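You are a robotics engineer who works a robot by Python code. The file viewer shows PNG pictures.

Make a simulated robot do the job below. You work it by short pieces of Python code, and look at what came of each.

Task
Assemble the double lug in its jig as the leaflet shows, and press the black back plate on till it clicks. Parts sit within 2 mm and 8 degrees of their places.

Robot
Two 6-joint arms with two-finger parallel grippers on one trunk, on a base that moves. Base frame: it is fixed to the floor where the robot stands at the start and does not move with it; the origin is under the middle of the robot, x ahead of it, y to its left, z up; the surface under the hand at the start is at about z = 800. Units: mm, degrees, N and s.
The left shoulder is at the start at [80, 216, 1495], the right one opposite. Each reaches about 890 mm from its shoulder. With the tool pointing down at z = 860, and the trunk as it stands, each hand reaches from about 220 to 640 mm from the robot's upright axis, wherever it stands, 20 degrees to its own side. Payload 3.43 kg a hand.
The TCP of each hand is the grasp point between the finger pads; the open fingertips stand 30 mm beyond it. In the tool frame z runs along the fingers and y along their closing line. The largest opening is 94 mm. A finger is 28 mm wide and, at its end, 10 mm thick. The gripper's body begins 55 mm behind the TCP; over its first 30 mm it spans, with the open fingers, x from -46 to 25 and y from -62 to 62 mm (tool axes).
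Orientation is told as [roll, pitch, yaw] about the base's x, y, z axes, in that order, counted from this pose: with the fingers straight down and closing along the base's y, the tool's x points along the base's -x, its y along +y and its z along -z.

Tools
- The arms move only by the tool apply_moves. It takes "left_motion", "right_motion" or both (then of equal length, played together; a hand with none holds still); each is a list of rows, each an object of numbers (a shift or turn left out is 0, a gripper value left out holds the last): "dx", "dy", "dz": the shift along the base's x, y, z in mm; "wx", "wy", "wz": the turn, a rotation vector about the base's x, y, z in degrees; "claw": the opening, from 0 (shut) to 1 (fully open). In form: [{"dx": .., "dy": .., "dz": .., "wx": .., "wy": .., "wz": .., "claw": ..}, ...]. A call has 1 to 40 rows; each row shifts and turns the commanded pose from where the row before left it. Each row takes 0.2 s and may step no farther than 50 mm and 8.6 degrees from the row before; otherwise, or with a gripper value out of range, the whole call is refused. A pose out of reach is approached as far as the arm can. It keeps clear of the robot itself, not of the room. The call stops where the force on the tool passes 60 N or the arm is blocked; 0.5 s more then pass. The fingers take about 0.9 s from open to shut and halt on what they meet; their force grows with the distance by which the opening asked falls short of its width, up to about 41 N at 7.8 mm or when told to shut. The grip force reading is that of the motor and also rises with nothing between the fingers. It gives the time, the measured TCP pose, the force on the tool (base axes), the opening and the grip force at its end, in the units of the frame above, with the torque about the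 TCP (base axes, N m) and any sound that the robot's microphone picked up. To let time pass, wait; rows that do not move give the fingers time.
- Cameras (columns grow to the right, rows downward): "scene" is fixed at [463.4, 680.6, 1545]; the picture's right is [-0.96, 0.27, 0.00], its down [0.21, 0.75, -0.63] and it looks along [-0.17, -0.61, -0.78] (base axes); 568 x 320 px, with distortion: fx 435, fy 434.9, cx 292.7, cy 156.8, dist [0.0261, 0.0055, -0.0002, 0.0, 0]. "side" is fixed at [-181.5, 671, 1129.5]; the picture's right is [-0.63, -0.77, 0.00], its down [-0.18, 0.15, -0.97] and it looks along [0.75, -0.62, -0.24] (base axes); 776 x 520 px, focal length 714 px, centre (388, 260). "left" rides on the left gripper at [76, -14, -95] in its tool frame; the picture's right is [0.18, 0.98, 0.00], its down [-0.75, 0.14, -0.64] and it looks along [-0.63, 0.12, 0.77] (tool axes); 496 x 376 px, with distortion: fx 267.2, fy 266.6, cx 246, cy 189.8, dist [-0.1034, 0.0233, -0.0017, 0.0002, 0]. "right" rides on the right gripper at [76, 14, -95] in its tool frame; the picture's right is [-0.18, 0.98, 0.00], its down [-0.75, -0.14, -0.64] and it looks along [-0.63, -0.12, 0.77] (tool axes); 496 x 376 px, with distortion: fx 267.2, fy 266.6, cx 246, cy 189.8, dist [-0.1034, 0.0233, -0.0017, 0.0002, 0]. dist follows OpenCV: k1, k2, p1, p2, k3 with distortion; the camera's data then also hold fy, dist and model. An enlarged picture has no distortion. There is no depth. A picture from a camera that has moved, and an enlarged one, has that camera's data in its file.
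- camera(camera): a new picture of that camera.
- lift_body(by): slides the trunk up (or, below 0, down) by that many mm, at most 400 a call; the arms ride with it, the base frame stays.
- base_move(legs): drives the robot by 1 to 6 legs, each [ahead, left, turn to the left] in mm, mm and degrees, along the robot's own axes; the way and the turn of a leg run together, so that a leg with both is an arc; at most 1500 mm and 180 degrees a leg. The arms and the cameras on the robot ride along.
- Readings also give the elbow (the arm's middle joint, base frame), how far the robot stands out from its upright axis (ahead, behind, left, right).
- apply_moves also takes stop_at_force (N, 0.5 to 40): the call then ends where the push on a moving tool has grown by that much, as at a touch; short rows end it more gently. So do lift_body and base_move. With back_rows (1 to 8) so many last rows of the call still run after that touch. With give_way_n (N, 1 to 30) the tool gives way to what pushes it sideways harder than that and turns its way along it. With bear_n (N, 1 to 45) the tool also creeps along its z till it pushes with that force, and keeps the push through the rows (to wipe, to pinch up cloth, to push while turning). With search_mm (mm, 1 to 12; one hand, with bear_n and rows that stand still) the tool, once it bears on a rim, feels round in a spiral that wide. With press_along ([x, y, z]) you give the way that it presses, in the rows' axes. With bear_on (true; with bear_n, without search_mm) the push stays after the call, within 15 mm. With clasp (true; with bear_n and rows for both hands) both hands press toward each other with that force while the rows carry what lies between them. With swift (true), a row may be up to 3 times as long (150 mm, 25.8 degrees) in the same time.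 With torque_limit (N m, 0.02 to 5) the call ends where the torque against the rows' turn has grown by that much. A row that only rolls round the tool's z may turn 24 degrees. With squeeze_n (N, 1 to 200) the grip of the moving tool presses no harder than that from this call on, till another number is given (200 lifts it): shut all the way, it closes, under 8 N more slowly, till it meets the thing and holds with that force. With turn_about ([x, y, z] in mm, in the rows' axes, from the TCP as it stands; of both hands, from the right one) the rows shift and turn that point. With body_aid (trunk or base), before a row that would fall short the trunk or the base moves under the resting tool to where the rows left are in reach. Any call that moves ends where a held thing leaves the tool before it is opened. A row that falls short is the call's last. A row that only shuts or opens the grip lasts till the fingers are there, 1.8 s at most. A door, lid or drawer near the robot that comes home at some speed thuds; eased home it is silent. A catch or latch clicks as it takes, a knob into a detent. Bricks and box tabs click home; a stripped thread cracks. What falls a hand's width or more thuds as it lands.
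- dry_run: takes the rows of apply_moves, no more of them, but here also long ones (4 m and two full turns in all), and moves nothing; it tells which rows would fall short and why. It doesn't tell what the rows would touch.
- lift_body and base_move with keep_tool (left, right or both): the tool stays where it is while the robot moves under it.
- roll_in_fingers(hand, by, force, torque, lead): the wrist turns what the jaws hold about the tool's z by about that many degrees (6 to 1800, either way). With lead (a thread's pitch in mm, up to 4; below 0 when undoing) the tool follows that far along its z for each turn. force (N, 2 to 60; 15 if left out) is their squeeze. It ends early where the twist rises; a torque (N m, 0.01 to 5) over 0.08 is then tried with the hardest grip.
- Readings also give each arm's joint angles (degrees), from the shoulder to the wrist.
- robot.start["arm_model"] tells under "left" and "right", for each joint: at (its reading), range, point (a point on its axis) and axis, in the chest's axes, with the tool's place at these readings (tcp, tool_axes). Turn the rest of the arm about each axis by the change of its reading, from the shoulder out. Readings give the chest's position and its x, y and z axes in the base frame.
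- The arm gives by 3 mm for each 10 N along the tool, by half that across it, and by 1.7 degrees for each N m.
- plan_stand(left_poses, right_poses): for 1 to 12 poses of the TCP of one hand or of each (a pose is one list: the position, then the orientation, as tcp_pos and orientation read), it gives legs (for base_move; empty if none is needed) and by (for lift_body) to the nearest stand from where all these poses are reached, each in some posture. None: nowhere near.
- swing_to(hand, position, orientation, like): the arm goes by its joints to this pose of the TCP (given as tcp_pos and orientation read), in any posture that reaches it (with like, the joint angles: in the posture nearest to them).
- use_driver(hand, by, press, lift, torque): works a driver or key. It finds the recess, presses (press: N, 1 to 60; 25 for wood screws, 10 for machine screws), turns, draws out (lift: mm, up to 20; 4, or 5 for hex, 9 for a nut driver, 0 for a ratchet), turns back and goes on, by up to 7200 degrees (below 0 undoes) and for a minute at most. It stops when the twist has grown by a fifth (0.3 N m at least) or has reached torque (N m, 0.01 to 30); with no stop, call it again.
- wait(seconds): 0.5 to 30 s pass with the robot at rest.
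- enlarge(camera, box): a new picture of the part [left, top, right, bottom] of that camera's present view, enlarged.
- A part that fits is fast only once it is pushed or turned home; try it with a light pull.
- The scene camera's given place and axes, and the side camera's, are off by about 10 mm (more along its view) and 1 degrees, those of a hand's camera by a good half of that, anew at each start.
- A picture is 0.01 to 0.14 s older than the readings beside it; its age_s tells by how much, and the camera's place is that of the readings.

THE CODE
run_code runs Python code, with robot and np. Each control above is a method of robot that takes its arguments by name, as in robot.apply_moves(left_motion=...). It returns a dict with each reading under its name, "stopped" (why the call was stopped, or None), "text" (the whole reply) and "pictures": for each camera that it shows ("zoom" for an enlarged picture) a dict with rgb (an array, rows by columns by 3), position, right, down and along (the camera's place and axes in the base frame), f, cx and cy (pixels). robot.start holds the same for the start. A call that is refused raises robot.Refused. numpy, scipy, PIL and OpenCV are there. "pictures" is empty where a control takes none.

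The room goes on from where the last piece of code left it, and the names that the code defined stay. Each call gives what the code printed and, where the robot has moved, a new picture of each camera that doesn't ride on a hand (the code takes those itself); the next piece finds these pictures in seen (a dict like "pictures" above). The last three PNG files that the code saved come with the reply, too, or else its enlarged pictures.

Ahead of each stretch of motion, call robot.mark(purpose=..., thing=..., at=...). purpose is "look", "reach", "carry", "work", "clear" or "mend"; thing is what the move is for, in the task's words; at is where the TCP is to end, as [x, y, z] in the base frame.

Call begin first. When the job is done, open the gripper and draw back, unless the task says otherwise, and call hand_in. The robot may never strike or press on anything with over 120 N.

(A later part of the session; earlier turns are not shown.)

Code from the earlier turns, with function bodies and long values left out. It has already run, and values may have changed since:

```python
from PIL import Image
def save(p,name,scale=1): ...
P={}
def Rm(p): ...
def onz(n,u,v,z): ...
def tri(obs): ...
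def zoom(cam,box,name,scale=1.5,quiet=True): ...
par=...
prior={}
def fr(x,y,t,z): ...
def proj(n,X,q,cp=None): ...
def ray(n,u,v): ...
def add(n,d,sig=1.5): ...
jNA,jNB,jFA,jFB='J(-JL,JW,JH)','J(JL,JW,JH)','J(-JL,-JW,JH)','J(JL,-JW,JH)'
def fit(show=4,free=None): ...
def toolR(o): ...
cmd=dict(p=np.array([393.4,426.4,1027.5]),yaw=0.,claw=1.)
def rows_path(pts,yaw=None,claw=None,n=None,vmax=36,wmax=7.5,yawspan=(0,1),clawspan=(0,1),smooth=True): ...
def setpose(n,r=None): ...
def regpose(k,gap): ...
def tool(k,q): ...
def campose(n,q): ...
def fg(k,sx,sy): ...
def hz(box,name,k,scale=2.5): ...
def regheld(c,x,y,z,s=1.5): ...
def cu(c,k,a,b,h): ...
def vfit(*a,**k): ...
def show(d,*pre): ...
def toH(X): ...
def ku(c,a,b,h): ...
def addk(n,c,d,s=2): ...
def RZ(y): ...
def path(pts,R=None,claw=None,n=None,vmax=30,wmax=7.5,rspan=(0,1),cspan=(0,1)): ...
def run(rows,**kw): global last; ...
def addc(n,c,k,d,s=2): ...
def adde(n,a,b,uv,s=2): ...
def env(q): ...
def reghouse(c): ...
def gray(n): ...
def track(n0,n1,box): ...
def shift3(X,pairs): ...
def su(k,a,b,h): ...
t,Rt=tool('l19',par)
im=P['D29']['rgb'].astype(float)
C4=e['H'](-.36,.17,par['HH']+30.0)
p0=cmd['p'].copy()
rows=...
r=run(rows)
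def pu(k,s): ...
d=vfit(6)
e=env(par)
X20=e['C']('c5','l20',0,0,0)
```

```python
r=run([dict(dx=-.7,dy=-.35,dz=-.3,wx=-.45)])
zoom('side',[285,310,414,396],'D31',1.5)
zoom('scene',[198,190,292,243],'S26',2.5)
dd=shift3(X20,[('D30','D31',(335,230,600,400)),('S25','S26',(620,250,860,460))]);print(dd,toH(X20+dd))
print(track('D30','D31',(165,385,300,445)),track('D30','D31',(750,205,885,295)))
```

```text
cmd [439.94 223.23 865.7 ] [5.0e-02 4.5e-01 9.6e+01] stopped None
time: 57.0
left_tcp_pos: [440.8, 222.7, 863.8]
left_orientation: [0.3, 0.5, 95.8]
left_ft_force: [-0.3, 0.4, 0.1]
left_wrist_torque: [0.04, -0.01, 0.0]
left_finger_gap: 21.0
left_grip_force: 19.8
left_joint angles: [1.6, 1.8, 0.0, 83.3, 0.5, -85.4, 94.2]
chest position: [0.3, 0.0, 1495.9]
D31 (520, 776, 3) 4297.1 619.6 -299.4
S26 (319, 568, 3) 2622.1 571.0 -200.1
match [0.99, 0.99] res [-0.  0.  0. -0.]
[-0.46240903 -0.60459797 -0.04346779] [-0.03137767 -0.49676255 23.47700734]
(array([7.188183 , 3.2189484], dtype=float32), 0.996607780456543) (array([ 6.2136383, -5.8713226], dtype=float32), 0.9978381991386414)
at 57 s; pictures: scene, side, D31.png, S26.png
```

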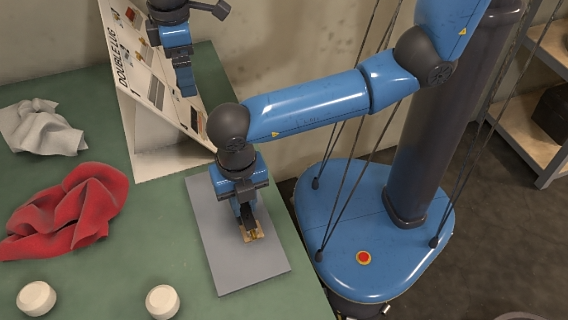

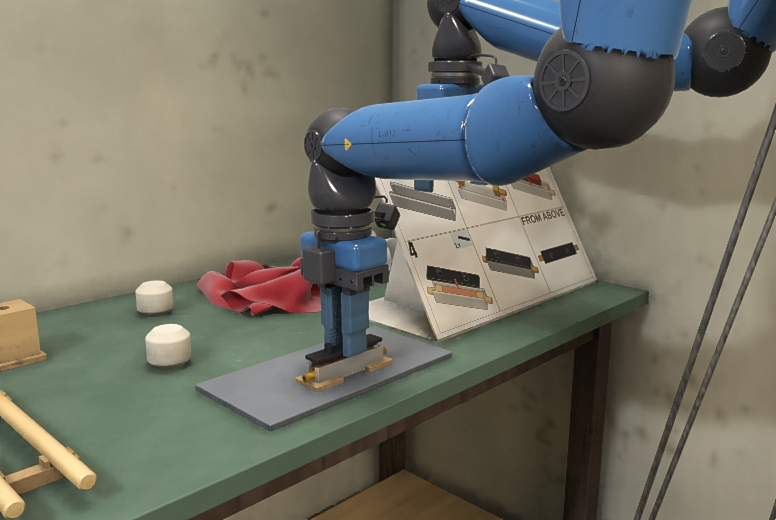

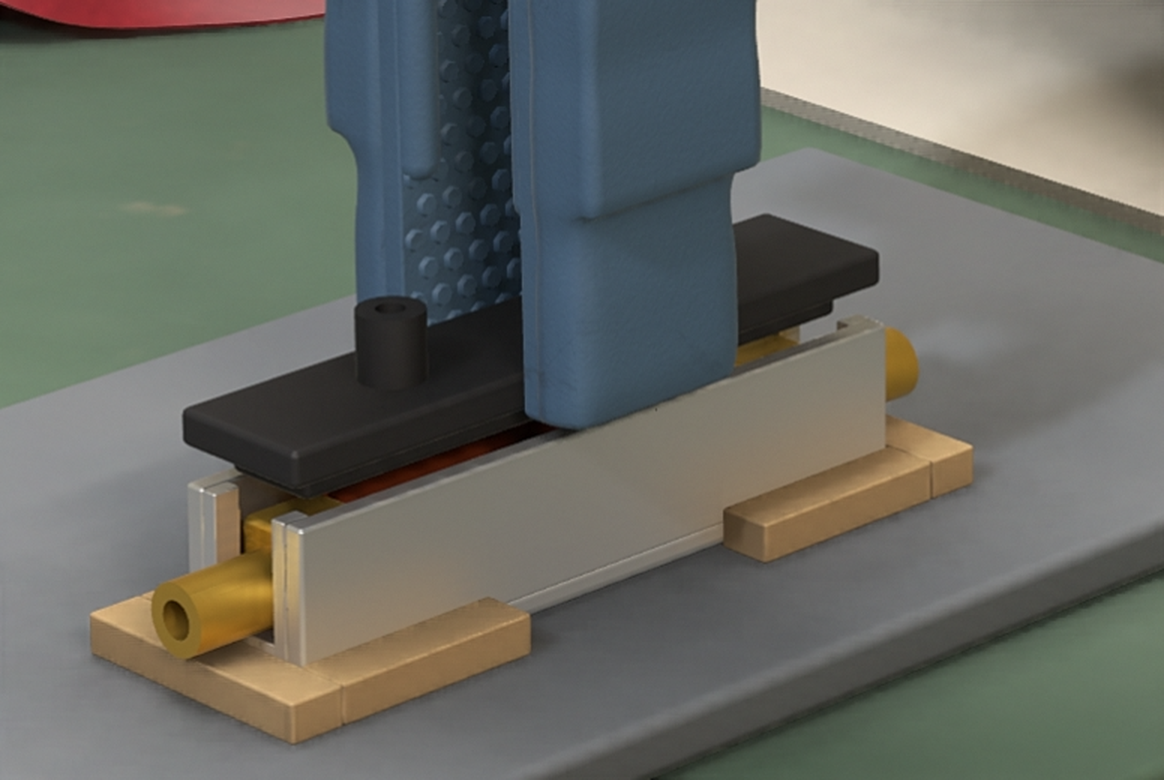

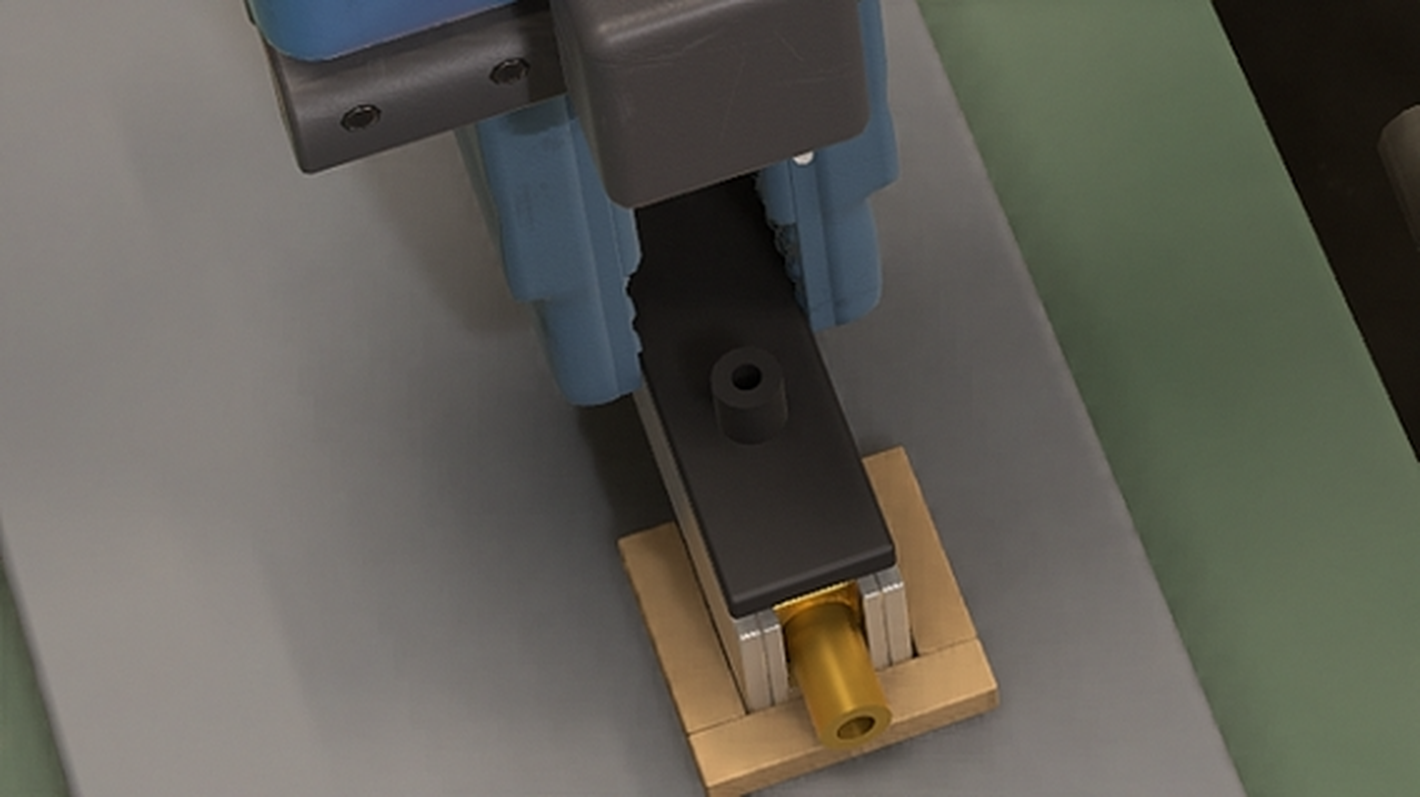

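```python
r=run([dict(dx=-.5,dy=-.1,dz=-.5),dict(dz=-1.5),dict(dz=-1.5),dict(dz=-1.3),dict(dz=-1.),dict(dz=-.7)],stop_at_force=4)
zoom('side',[285,310,414,396],'D32',1.5)
zoom('scene',[198,190,292,243],'S27',2.5)
setpose('l21');regpose('l21',r['left_finger_gap']);hz([176,20,356,156],'L32','l21')
dd=shift3(X20,[('D30','D32',(335,230,600,400)),('S25','S27',(620,250,860,460))]);print(dd,toH(X20+dd))
print(track('D30','D32',(165,385,300,445)),track('D30','D32',(750,205,885,275)))
```

```text
cmd [440.8 222.7 861.6] [ 0.2  0.5 95.8] stopped stopped in row 6 (left hand): the force on the tool changed by as much as was asked; the commanded pose now lies on the row's line, as far along as the tool got
time: 58.8
left_tcp_pos: [440.8, 222.7, 861.6]
left_orientation: [0.2, 0.5, 95.8]
left_ft_force: [0.2, 0.7, 0.4]
left_wrist_torque: [0.01, -0.04, -0.04]
left_finger_gap: 21.0
left_grip_force: 19.6
left_joint angles: [1.5, 1.8, 0.0, 82.6, 0.5, -84.6, 94.2]
chest position: [-0.0, -0.1, 1495.9]
stopped in row 6 (left hand): the force on the tool changed by as much as was asked; the commanded pose now lies on the row's line, as far along as the tool got
D32 (520, 776, 3) 4297.1 619.6 -299.4
S27 (319, 568, 3) 2622.1 571.0 -200.1
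L32 (375, 496, 3) 687.5 192.7 462.3
match [0.99, 0.97] res [-0.4  0.3  0.  -0.5]
[-1.71602088 -0.56202812 -3.93824743] [ 0.14321927  0.74536094 19.58222769]
(array([13.300438, 35.43315 ], dtype=float32), 0.9937667846679688) (array([12.286652, 23.992584], dtype=float32), 0.9977037906646729)
at 59 s; pictures: scene, side, D32.png, S27.png, L32.png
```

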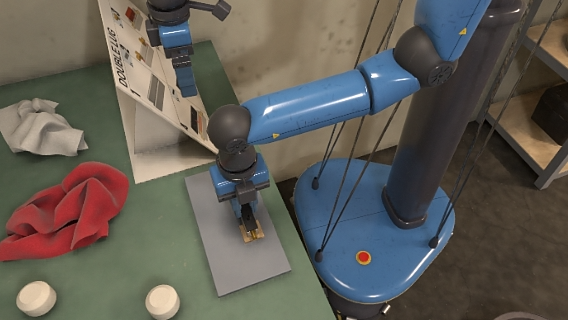

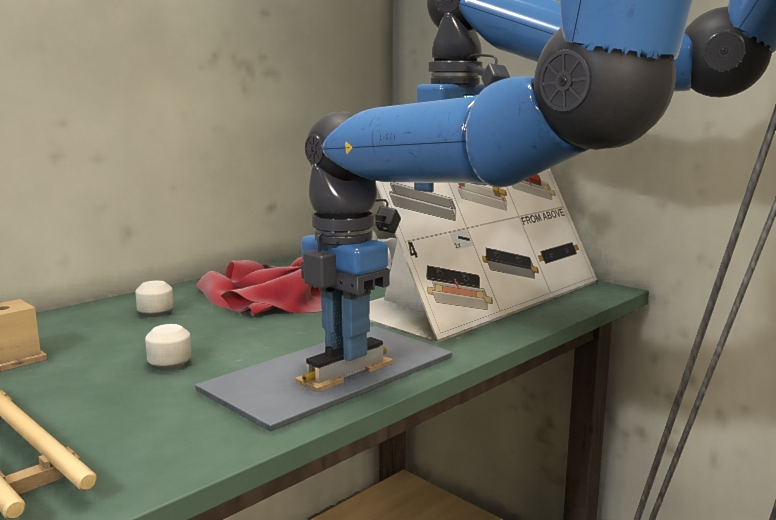

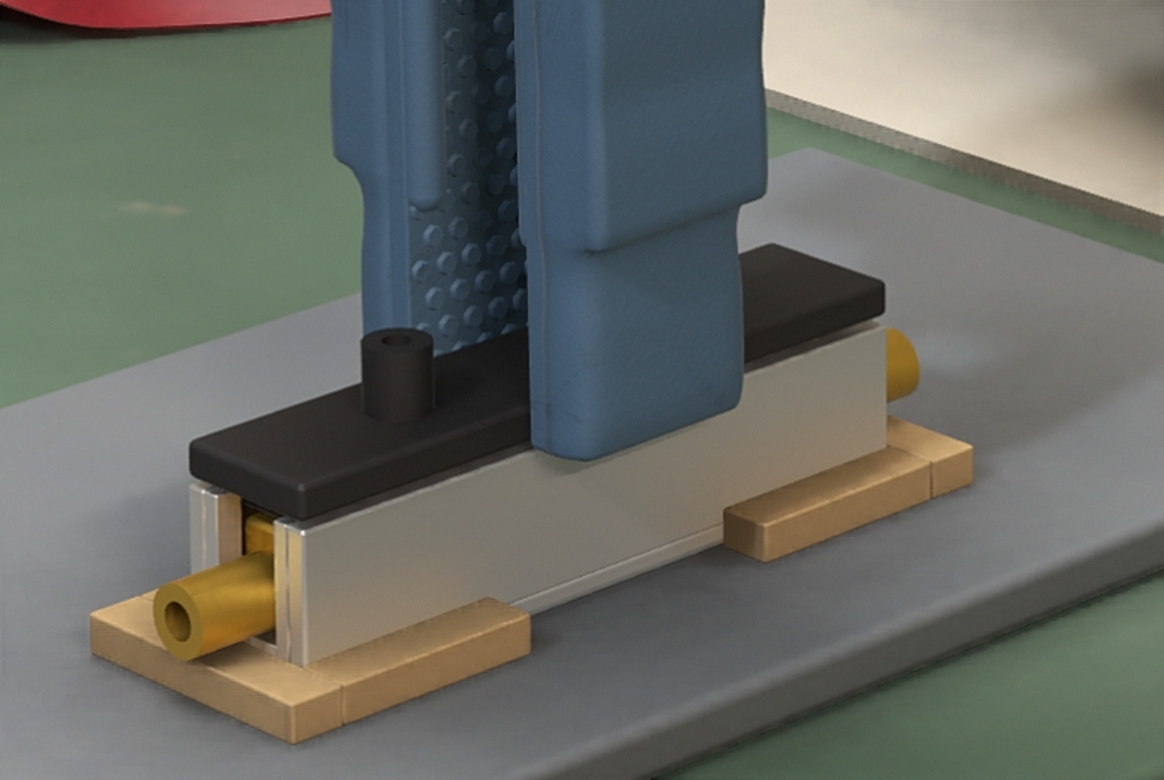

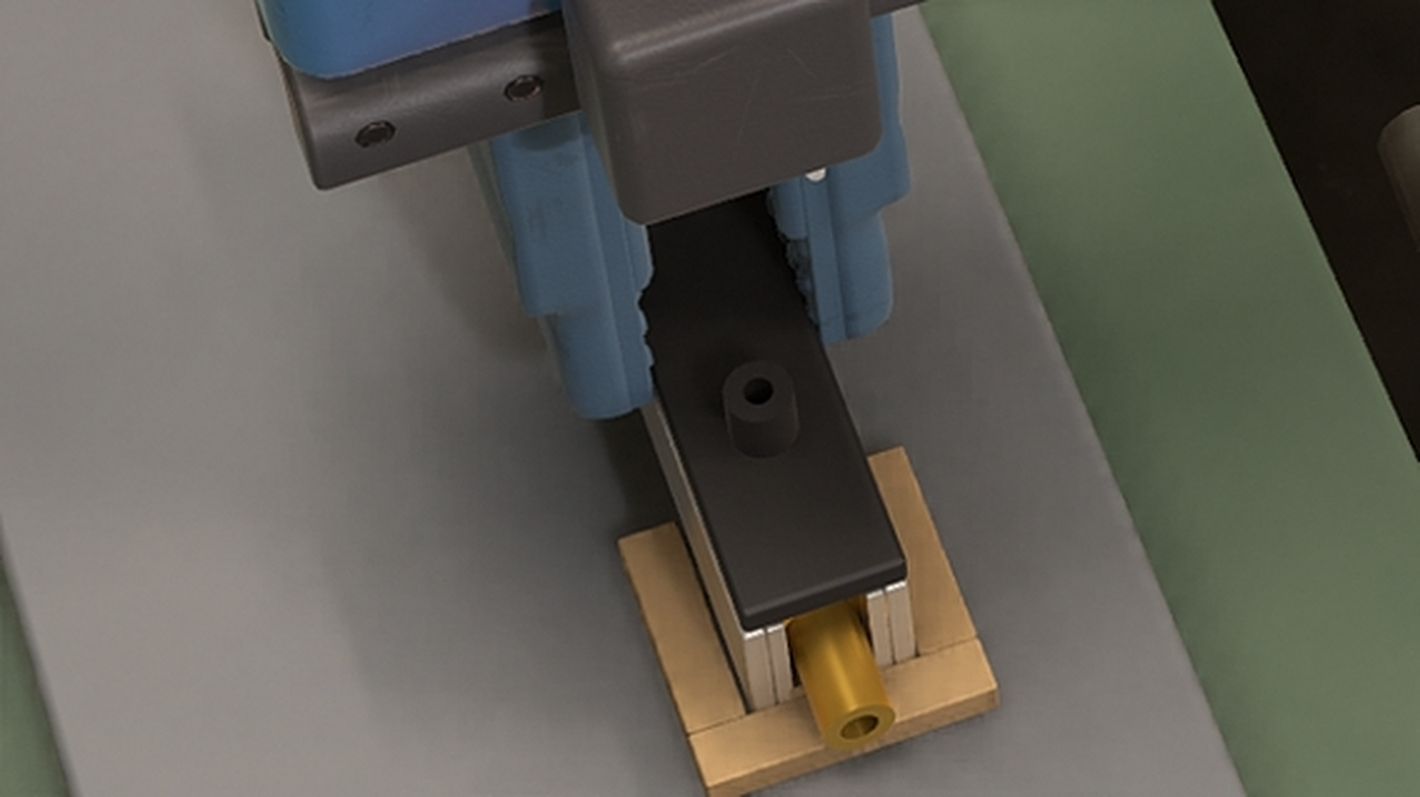

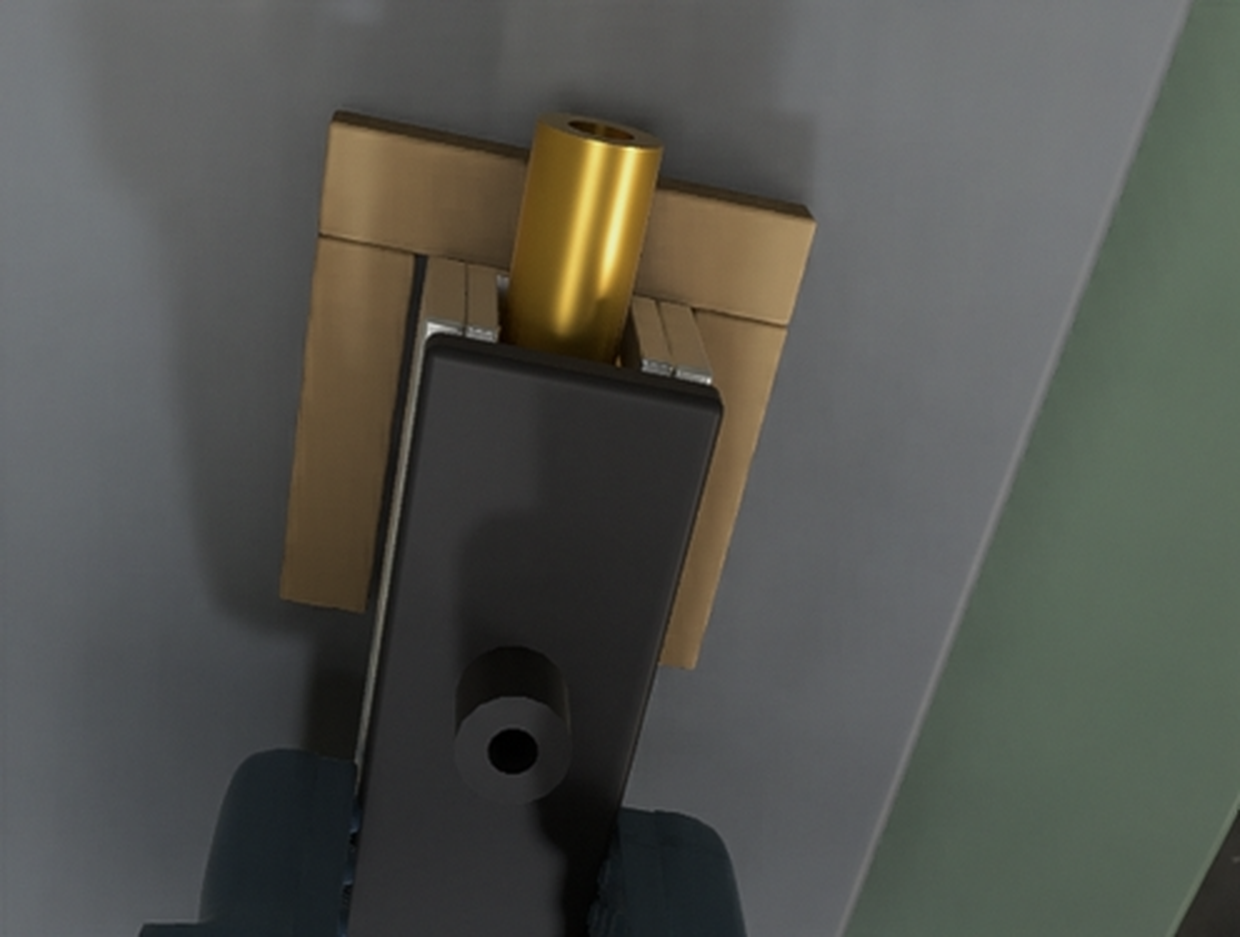

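```python
cmd['p']=np.array([439.44,223.13,861.0])
robot.mark(purpose='clear',thing='black back plate',at=[440.0,223.0,869.5])
r=run([dict(dx=.4,dy=-.2),dict(claw=27/94),dict(dz=4.5),dict(dz=4.)])
zoom('side',[285,310,414,396],'D33',1.5)
zoom('scene',[198,190,292,243],'S28',2.5)
setpose('l22');regpose('l22',r['left_finger_gap']);hz([176,20,356,156],'L33','l22')
print(track('D32','D33',(180,420,315,480)),track('D32','D33',(775,235,895,300)))
```

```text
cmd [439.84 222.93 869.5 ] [ 0.2  0.5 95.8] stopped None
time: 60.4
left_tcp_pos: [440.3, 225.1, 868.4]
left_orientation: [0.2, 0.4, 95.8]
left_ft_force: [-0.7, 0.0, 1.3]
left_wrist_torque: [0.01, 0.0, 0.01]
left_finger_gap: 27.0
left_grip_force: 0.2
left_joint angles: [1.6, 1.5, 0.0, 84.4, 0.5, -86.1, 94.2]
chest position: [0.3, 0.0, 1496.0]
D33 (520, 776, 3) 4297.1 619.6 -299.4
S28 (319, 568, 3) 2622.1 571.0 -200.1
L33 (375, 496, 3) 687.5 192.7 462.3
(array([-0.2683754, -2.5698853], dtype=float32), 0.9952587485313416) (array([-0.4788208 ,  0.26085663], dtype=float32), 0.9966005682945251)
at 60 s; pictures: scene, side, D33.png, S28.png, L33.png
```

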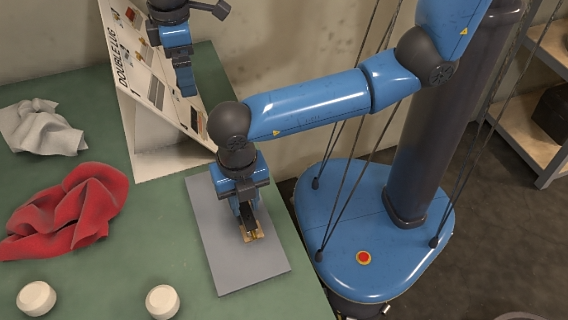

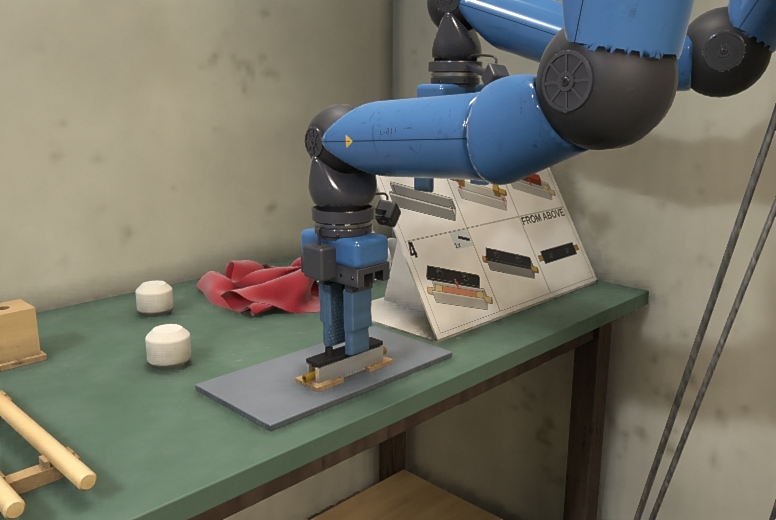

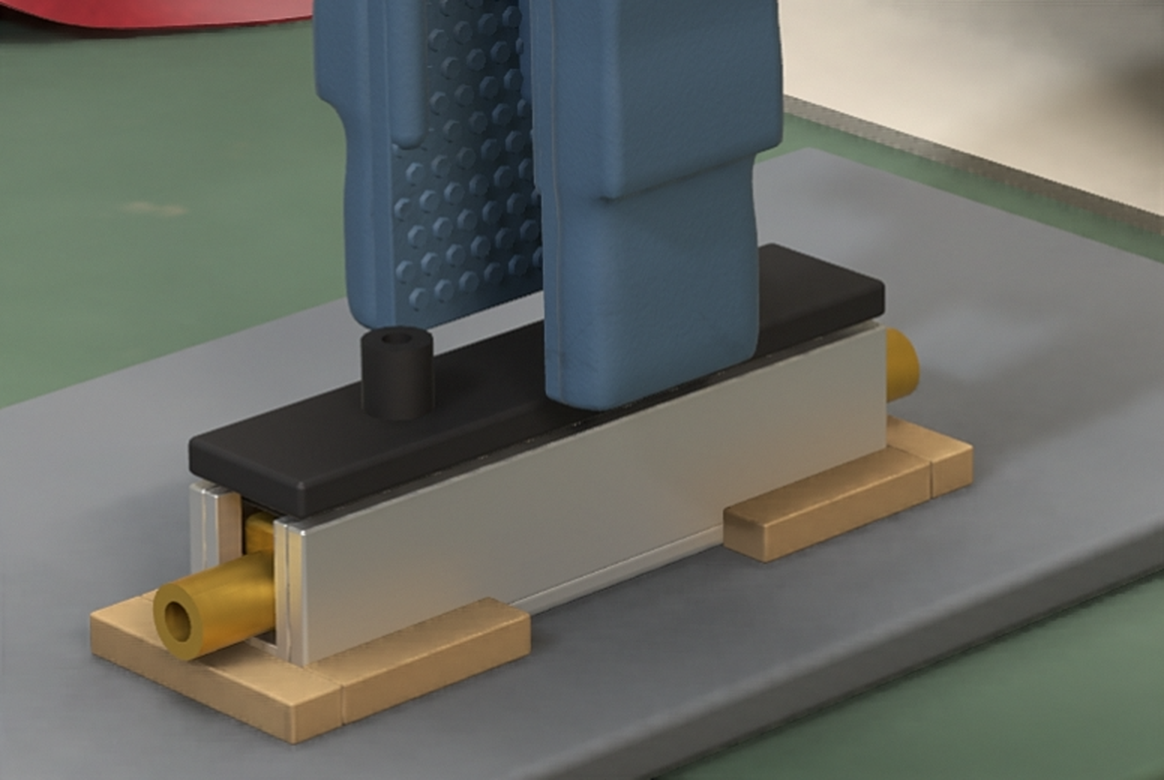

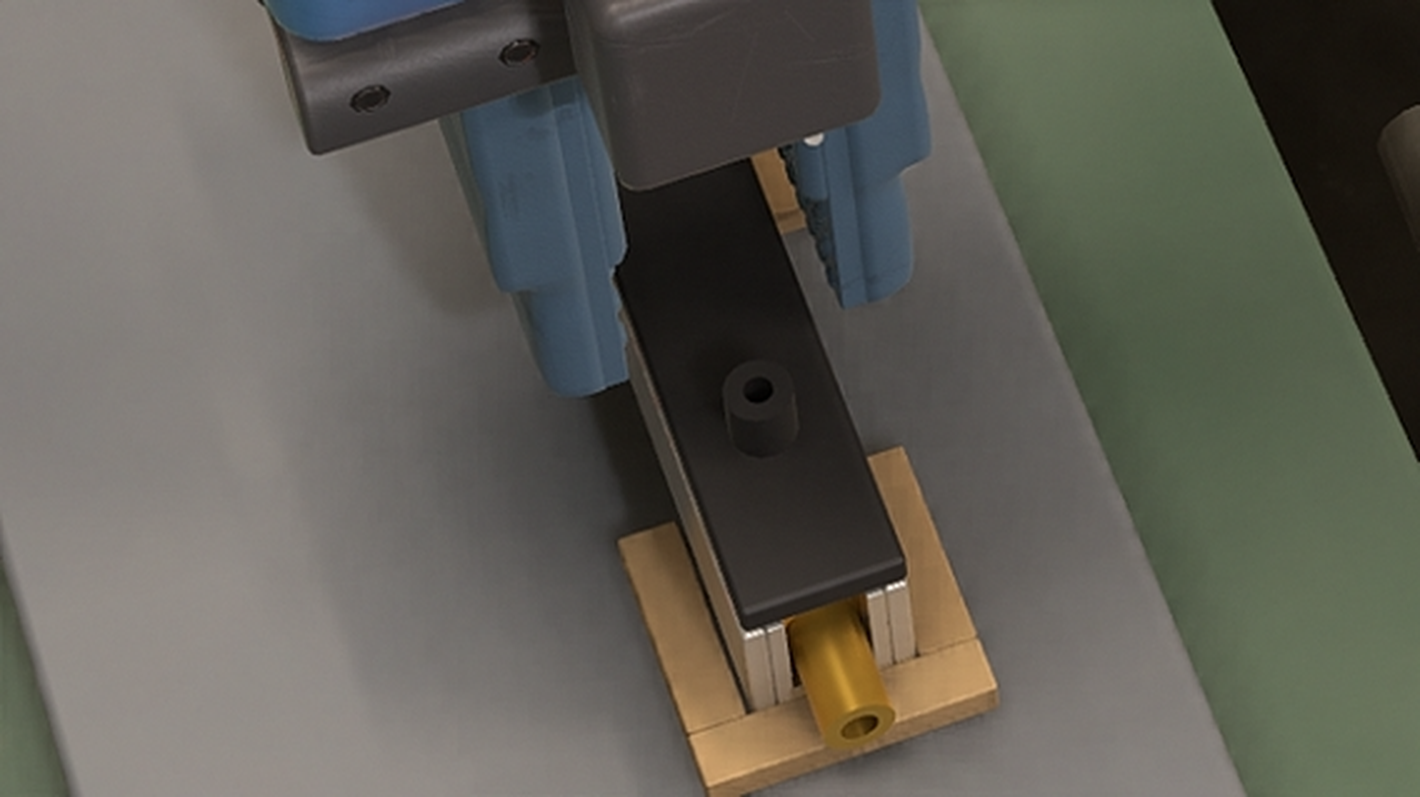

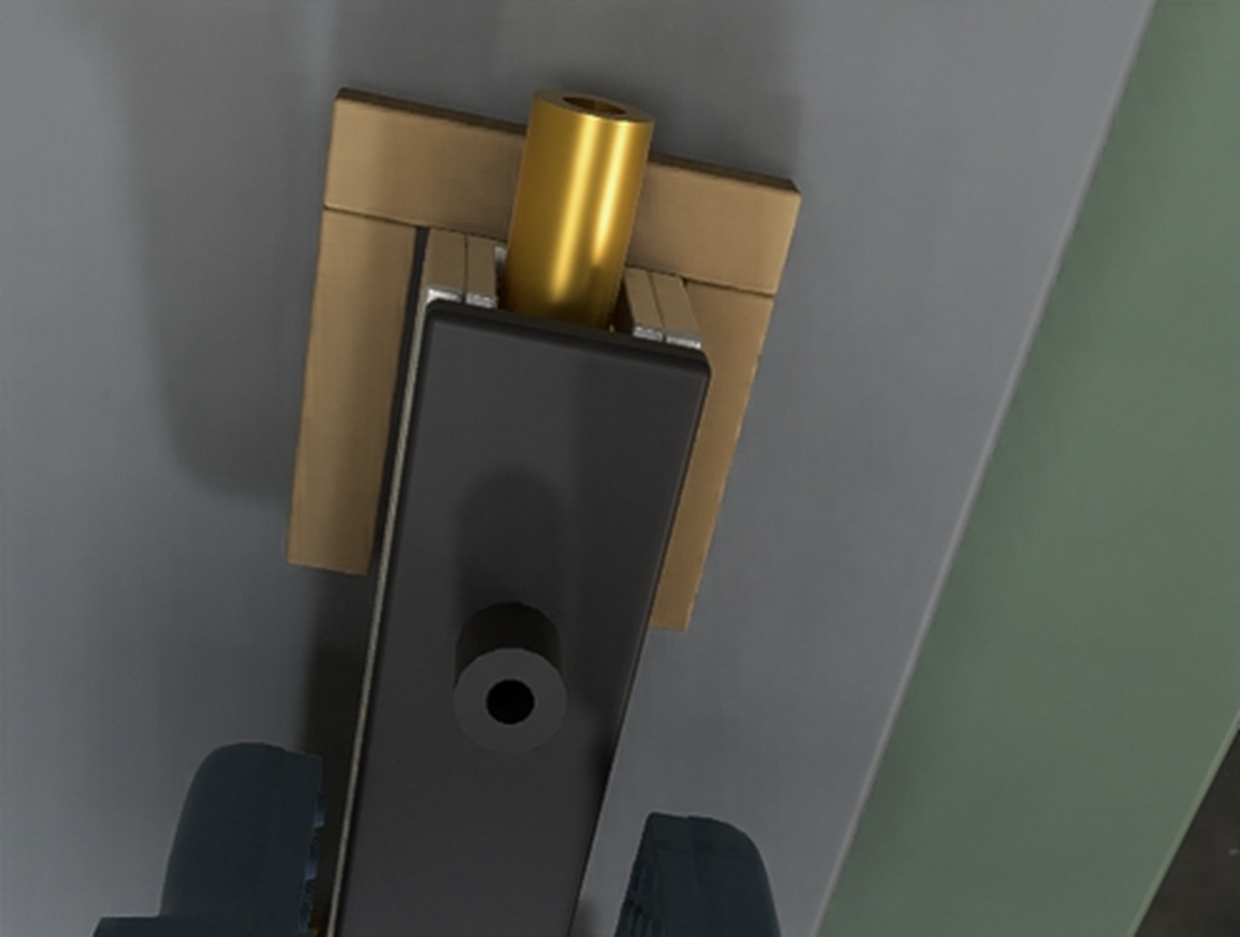

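```python
robot.mark(purpose='work',thing='black back plate',at=[440.2,223.5,864.5])
r=run([dict(claw=0)])
r=run([dict(dx=.3,dz=-2.)]+[dict(dz=-1.6)]*9,stop_at_force=35)
zoom('side',[285,310,414,396],'D34',1.5)
zoom('scene',[198,190,292,243],'S29',2.5)
setpose('l23');regpose('l23',r['left_finger_gap']);hz([176,20,356,156],'L34','l23')
print(track('D33','D34',(180,420,315,470)),track('D33','D34',(775,235,895,300)))
```

```text
cmd [439.84 222.93 869.5 ] [ 0.2  0.5 95.8] stopped None
time: 61.7
left_tcp_pos: [441.6, 223.7, 867.5]
left_orientation: [0.3, 0.5, 95.8]
left_ft_force: [0.1, 0.4, 0.4]
left_mean force: [-0.14, -0.06, -0.1]
left_wrist_torque: [0.01, -0.01, -0.02]
left_finger_gap: 0.2
left_grip_force: 0.1
left_joint angles: [1.6, 1.7, 0.0, 84.1, 0.5, -86.1, 94.2]
chest position: [0.2, 0.0, 1495.9]
cmd [440.14 222.93 853.1 ] [ 0.2  0.5 95.8] stopped None
time: 64.0
left_tcp_pos: [440.8, 223.0, 864.2]
left_orientation: [0.1, 0.1, 95.7]
left_ft_force: [-6.9, 0.3, 30.7]
left_wrist_torque: [0.14, 0.21, 0.02]
left_finger_gap: 0.2
left_grip_force: 0.5
left_joint angles: [1.5, 2.1, 0.0, 82.8, 0.2, -85.1, 94.3]
chest position: [-5.2, -1.6, 1494.5]
heard: snap
D34 (520, 776, 3) 4297.1 619.6 -299.4
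S29 (319, 568, 3) 2622.1 571.0 -200.1
L34 (375, 496, 3) 687.5 192.7 462.3
(array([0.7606888, 8.831314 ], dtype=float32), 0.9940643310546875) (array([-0.7541199,  6.8856354], dtype=float32), 0.9929133653640747)
at 64 s; pictures: scene, side, D34.png, S29.png, L34.png
```

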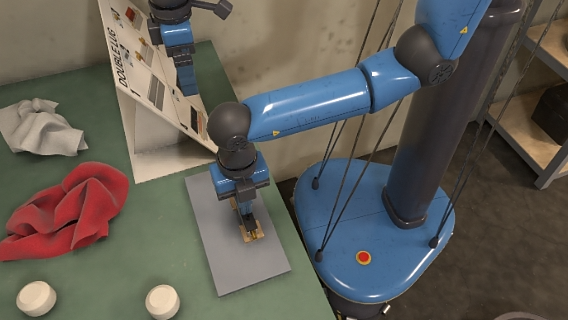

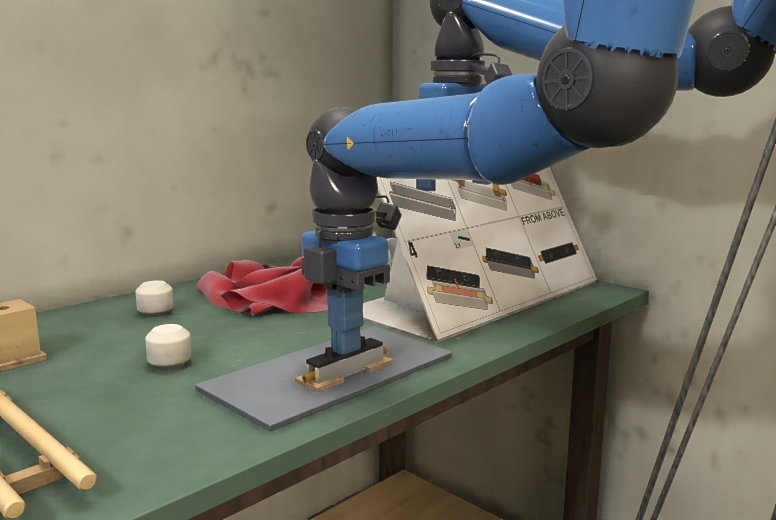

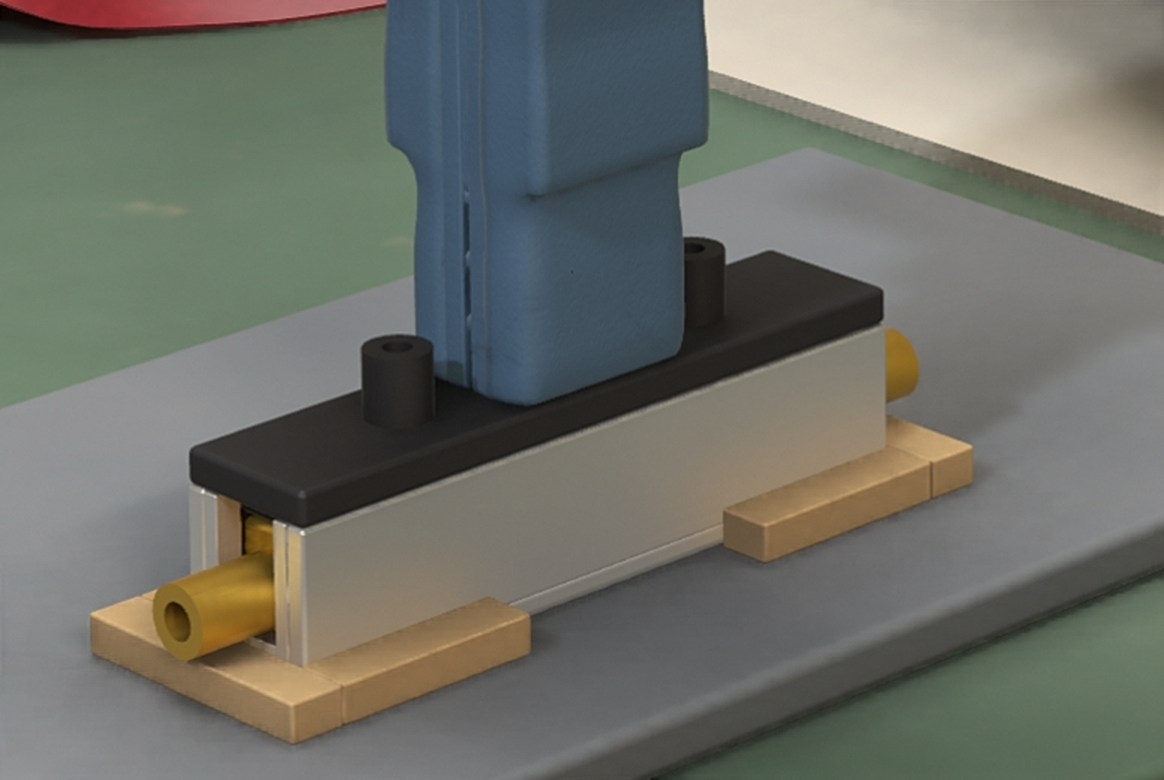

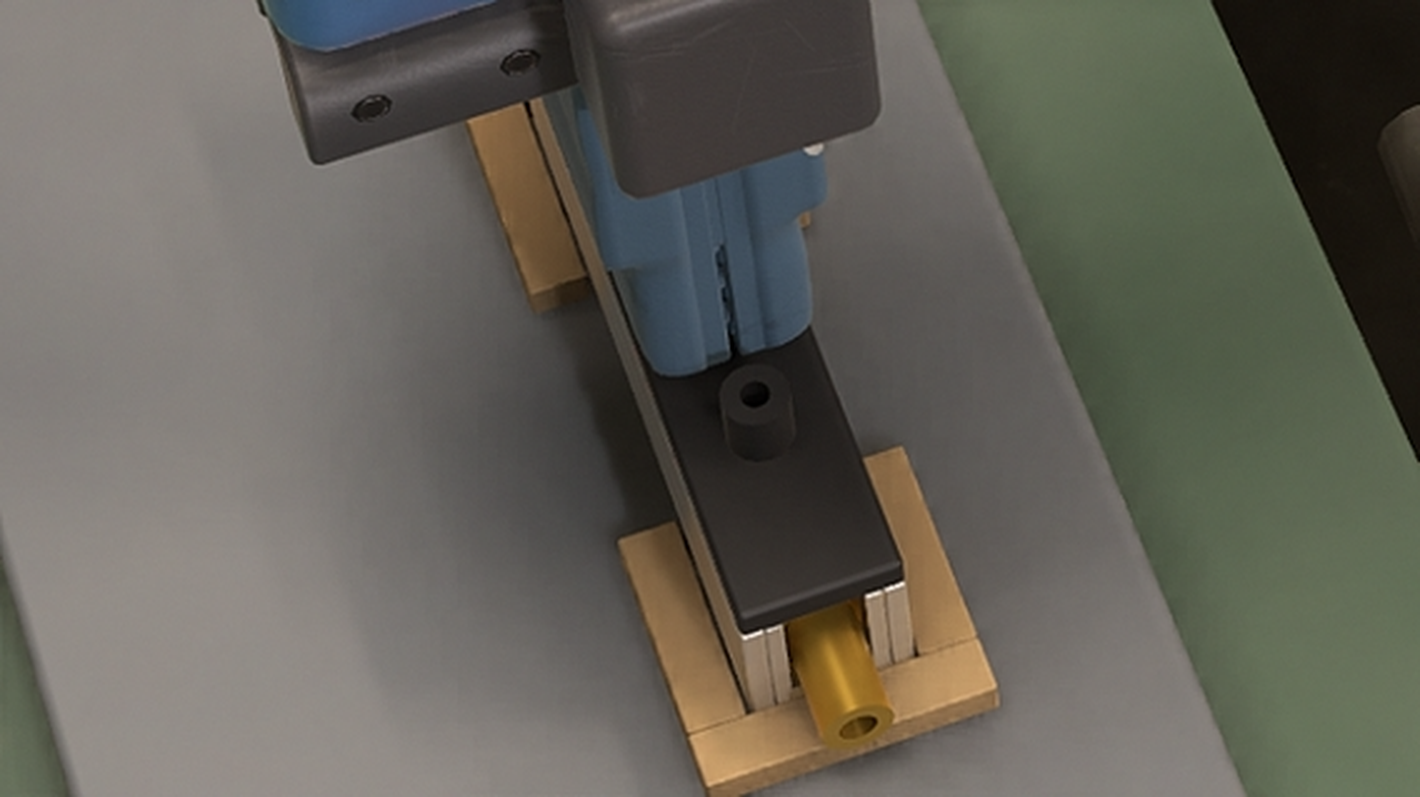

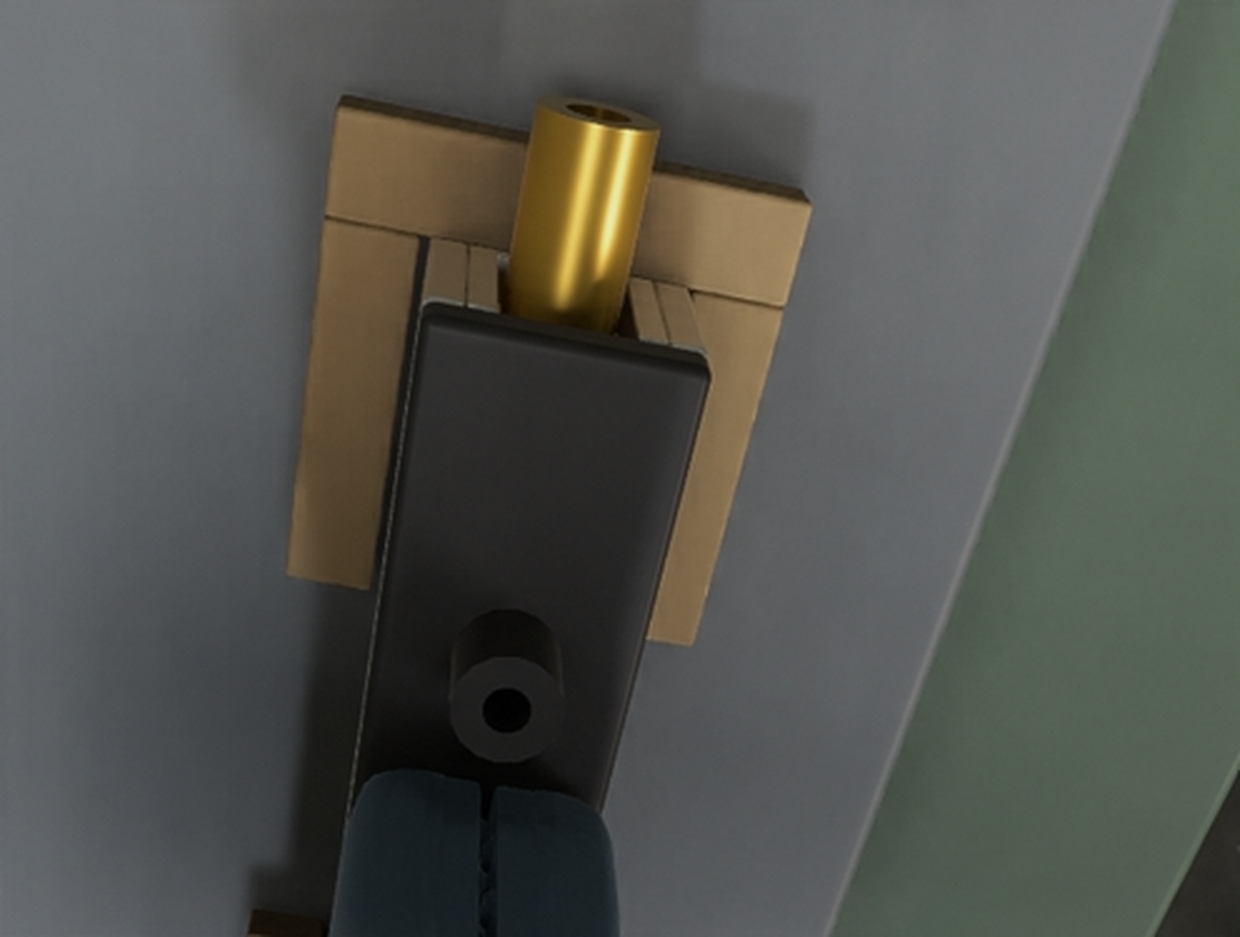

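```python
robot.mark(purpose='reach',thing='black back plate',at=[440.3,223.4,861.0])
r=run([dict(dz=5.),dict(dz=6.),dict(dz=4.5,wx=.3),dict(claw=28/94),dict(dz=-4.),dict(dz=-2.6)])
zoom('side',[285,310,414,396],'D35',1.5)
zoom('scene',[198,190,292,243],'S30',2.5)
setpose('l24');regpose('l24',r['left_finger_gap']);hz([176,20,356,156],'L35','l24')
print(track('D34','D35',(180,430,315,480)),track('D34','D35',(790,245,895,310)))
```

```text
cmd [440.14 222.93 862.  ] [ 0.17  0.2  95.8 ] stopped None
time: 65.9
left_tcp_pos: [442.3, 223.7, 861.6]
left_orientation: [0.4, 0.2, 95.8]
left_ft_force: [-0.3, 0.5, -0.2]
left_wrist_torque: [0.01, 0.04, 0.02]
left_finger_gap: 27.9
left_grip_force: 0.0
left_joint angles: [1.3, 2.2, 0.0, 82.3, 0.2, -84.8, 94.5]
chest position: [-0.4, 0.1, 1494.6]
D35 (520, 776, 3) 4297.1 619.6 -299.4
S30 (319, 568, 3) 2622.1 571.0 -200.1
L35 (375, 496, 3) 687.5 192.7 462.3
(array([ 0.3629036, -1.4088135], dtype=float32), 0.9972633123397827) (array([1.023468  , 0.00302124], dtype=float32), 0.9946315884590149)
at 66 s; pictures: scene, side, D35.png, S30.png, L35.png
```

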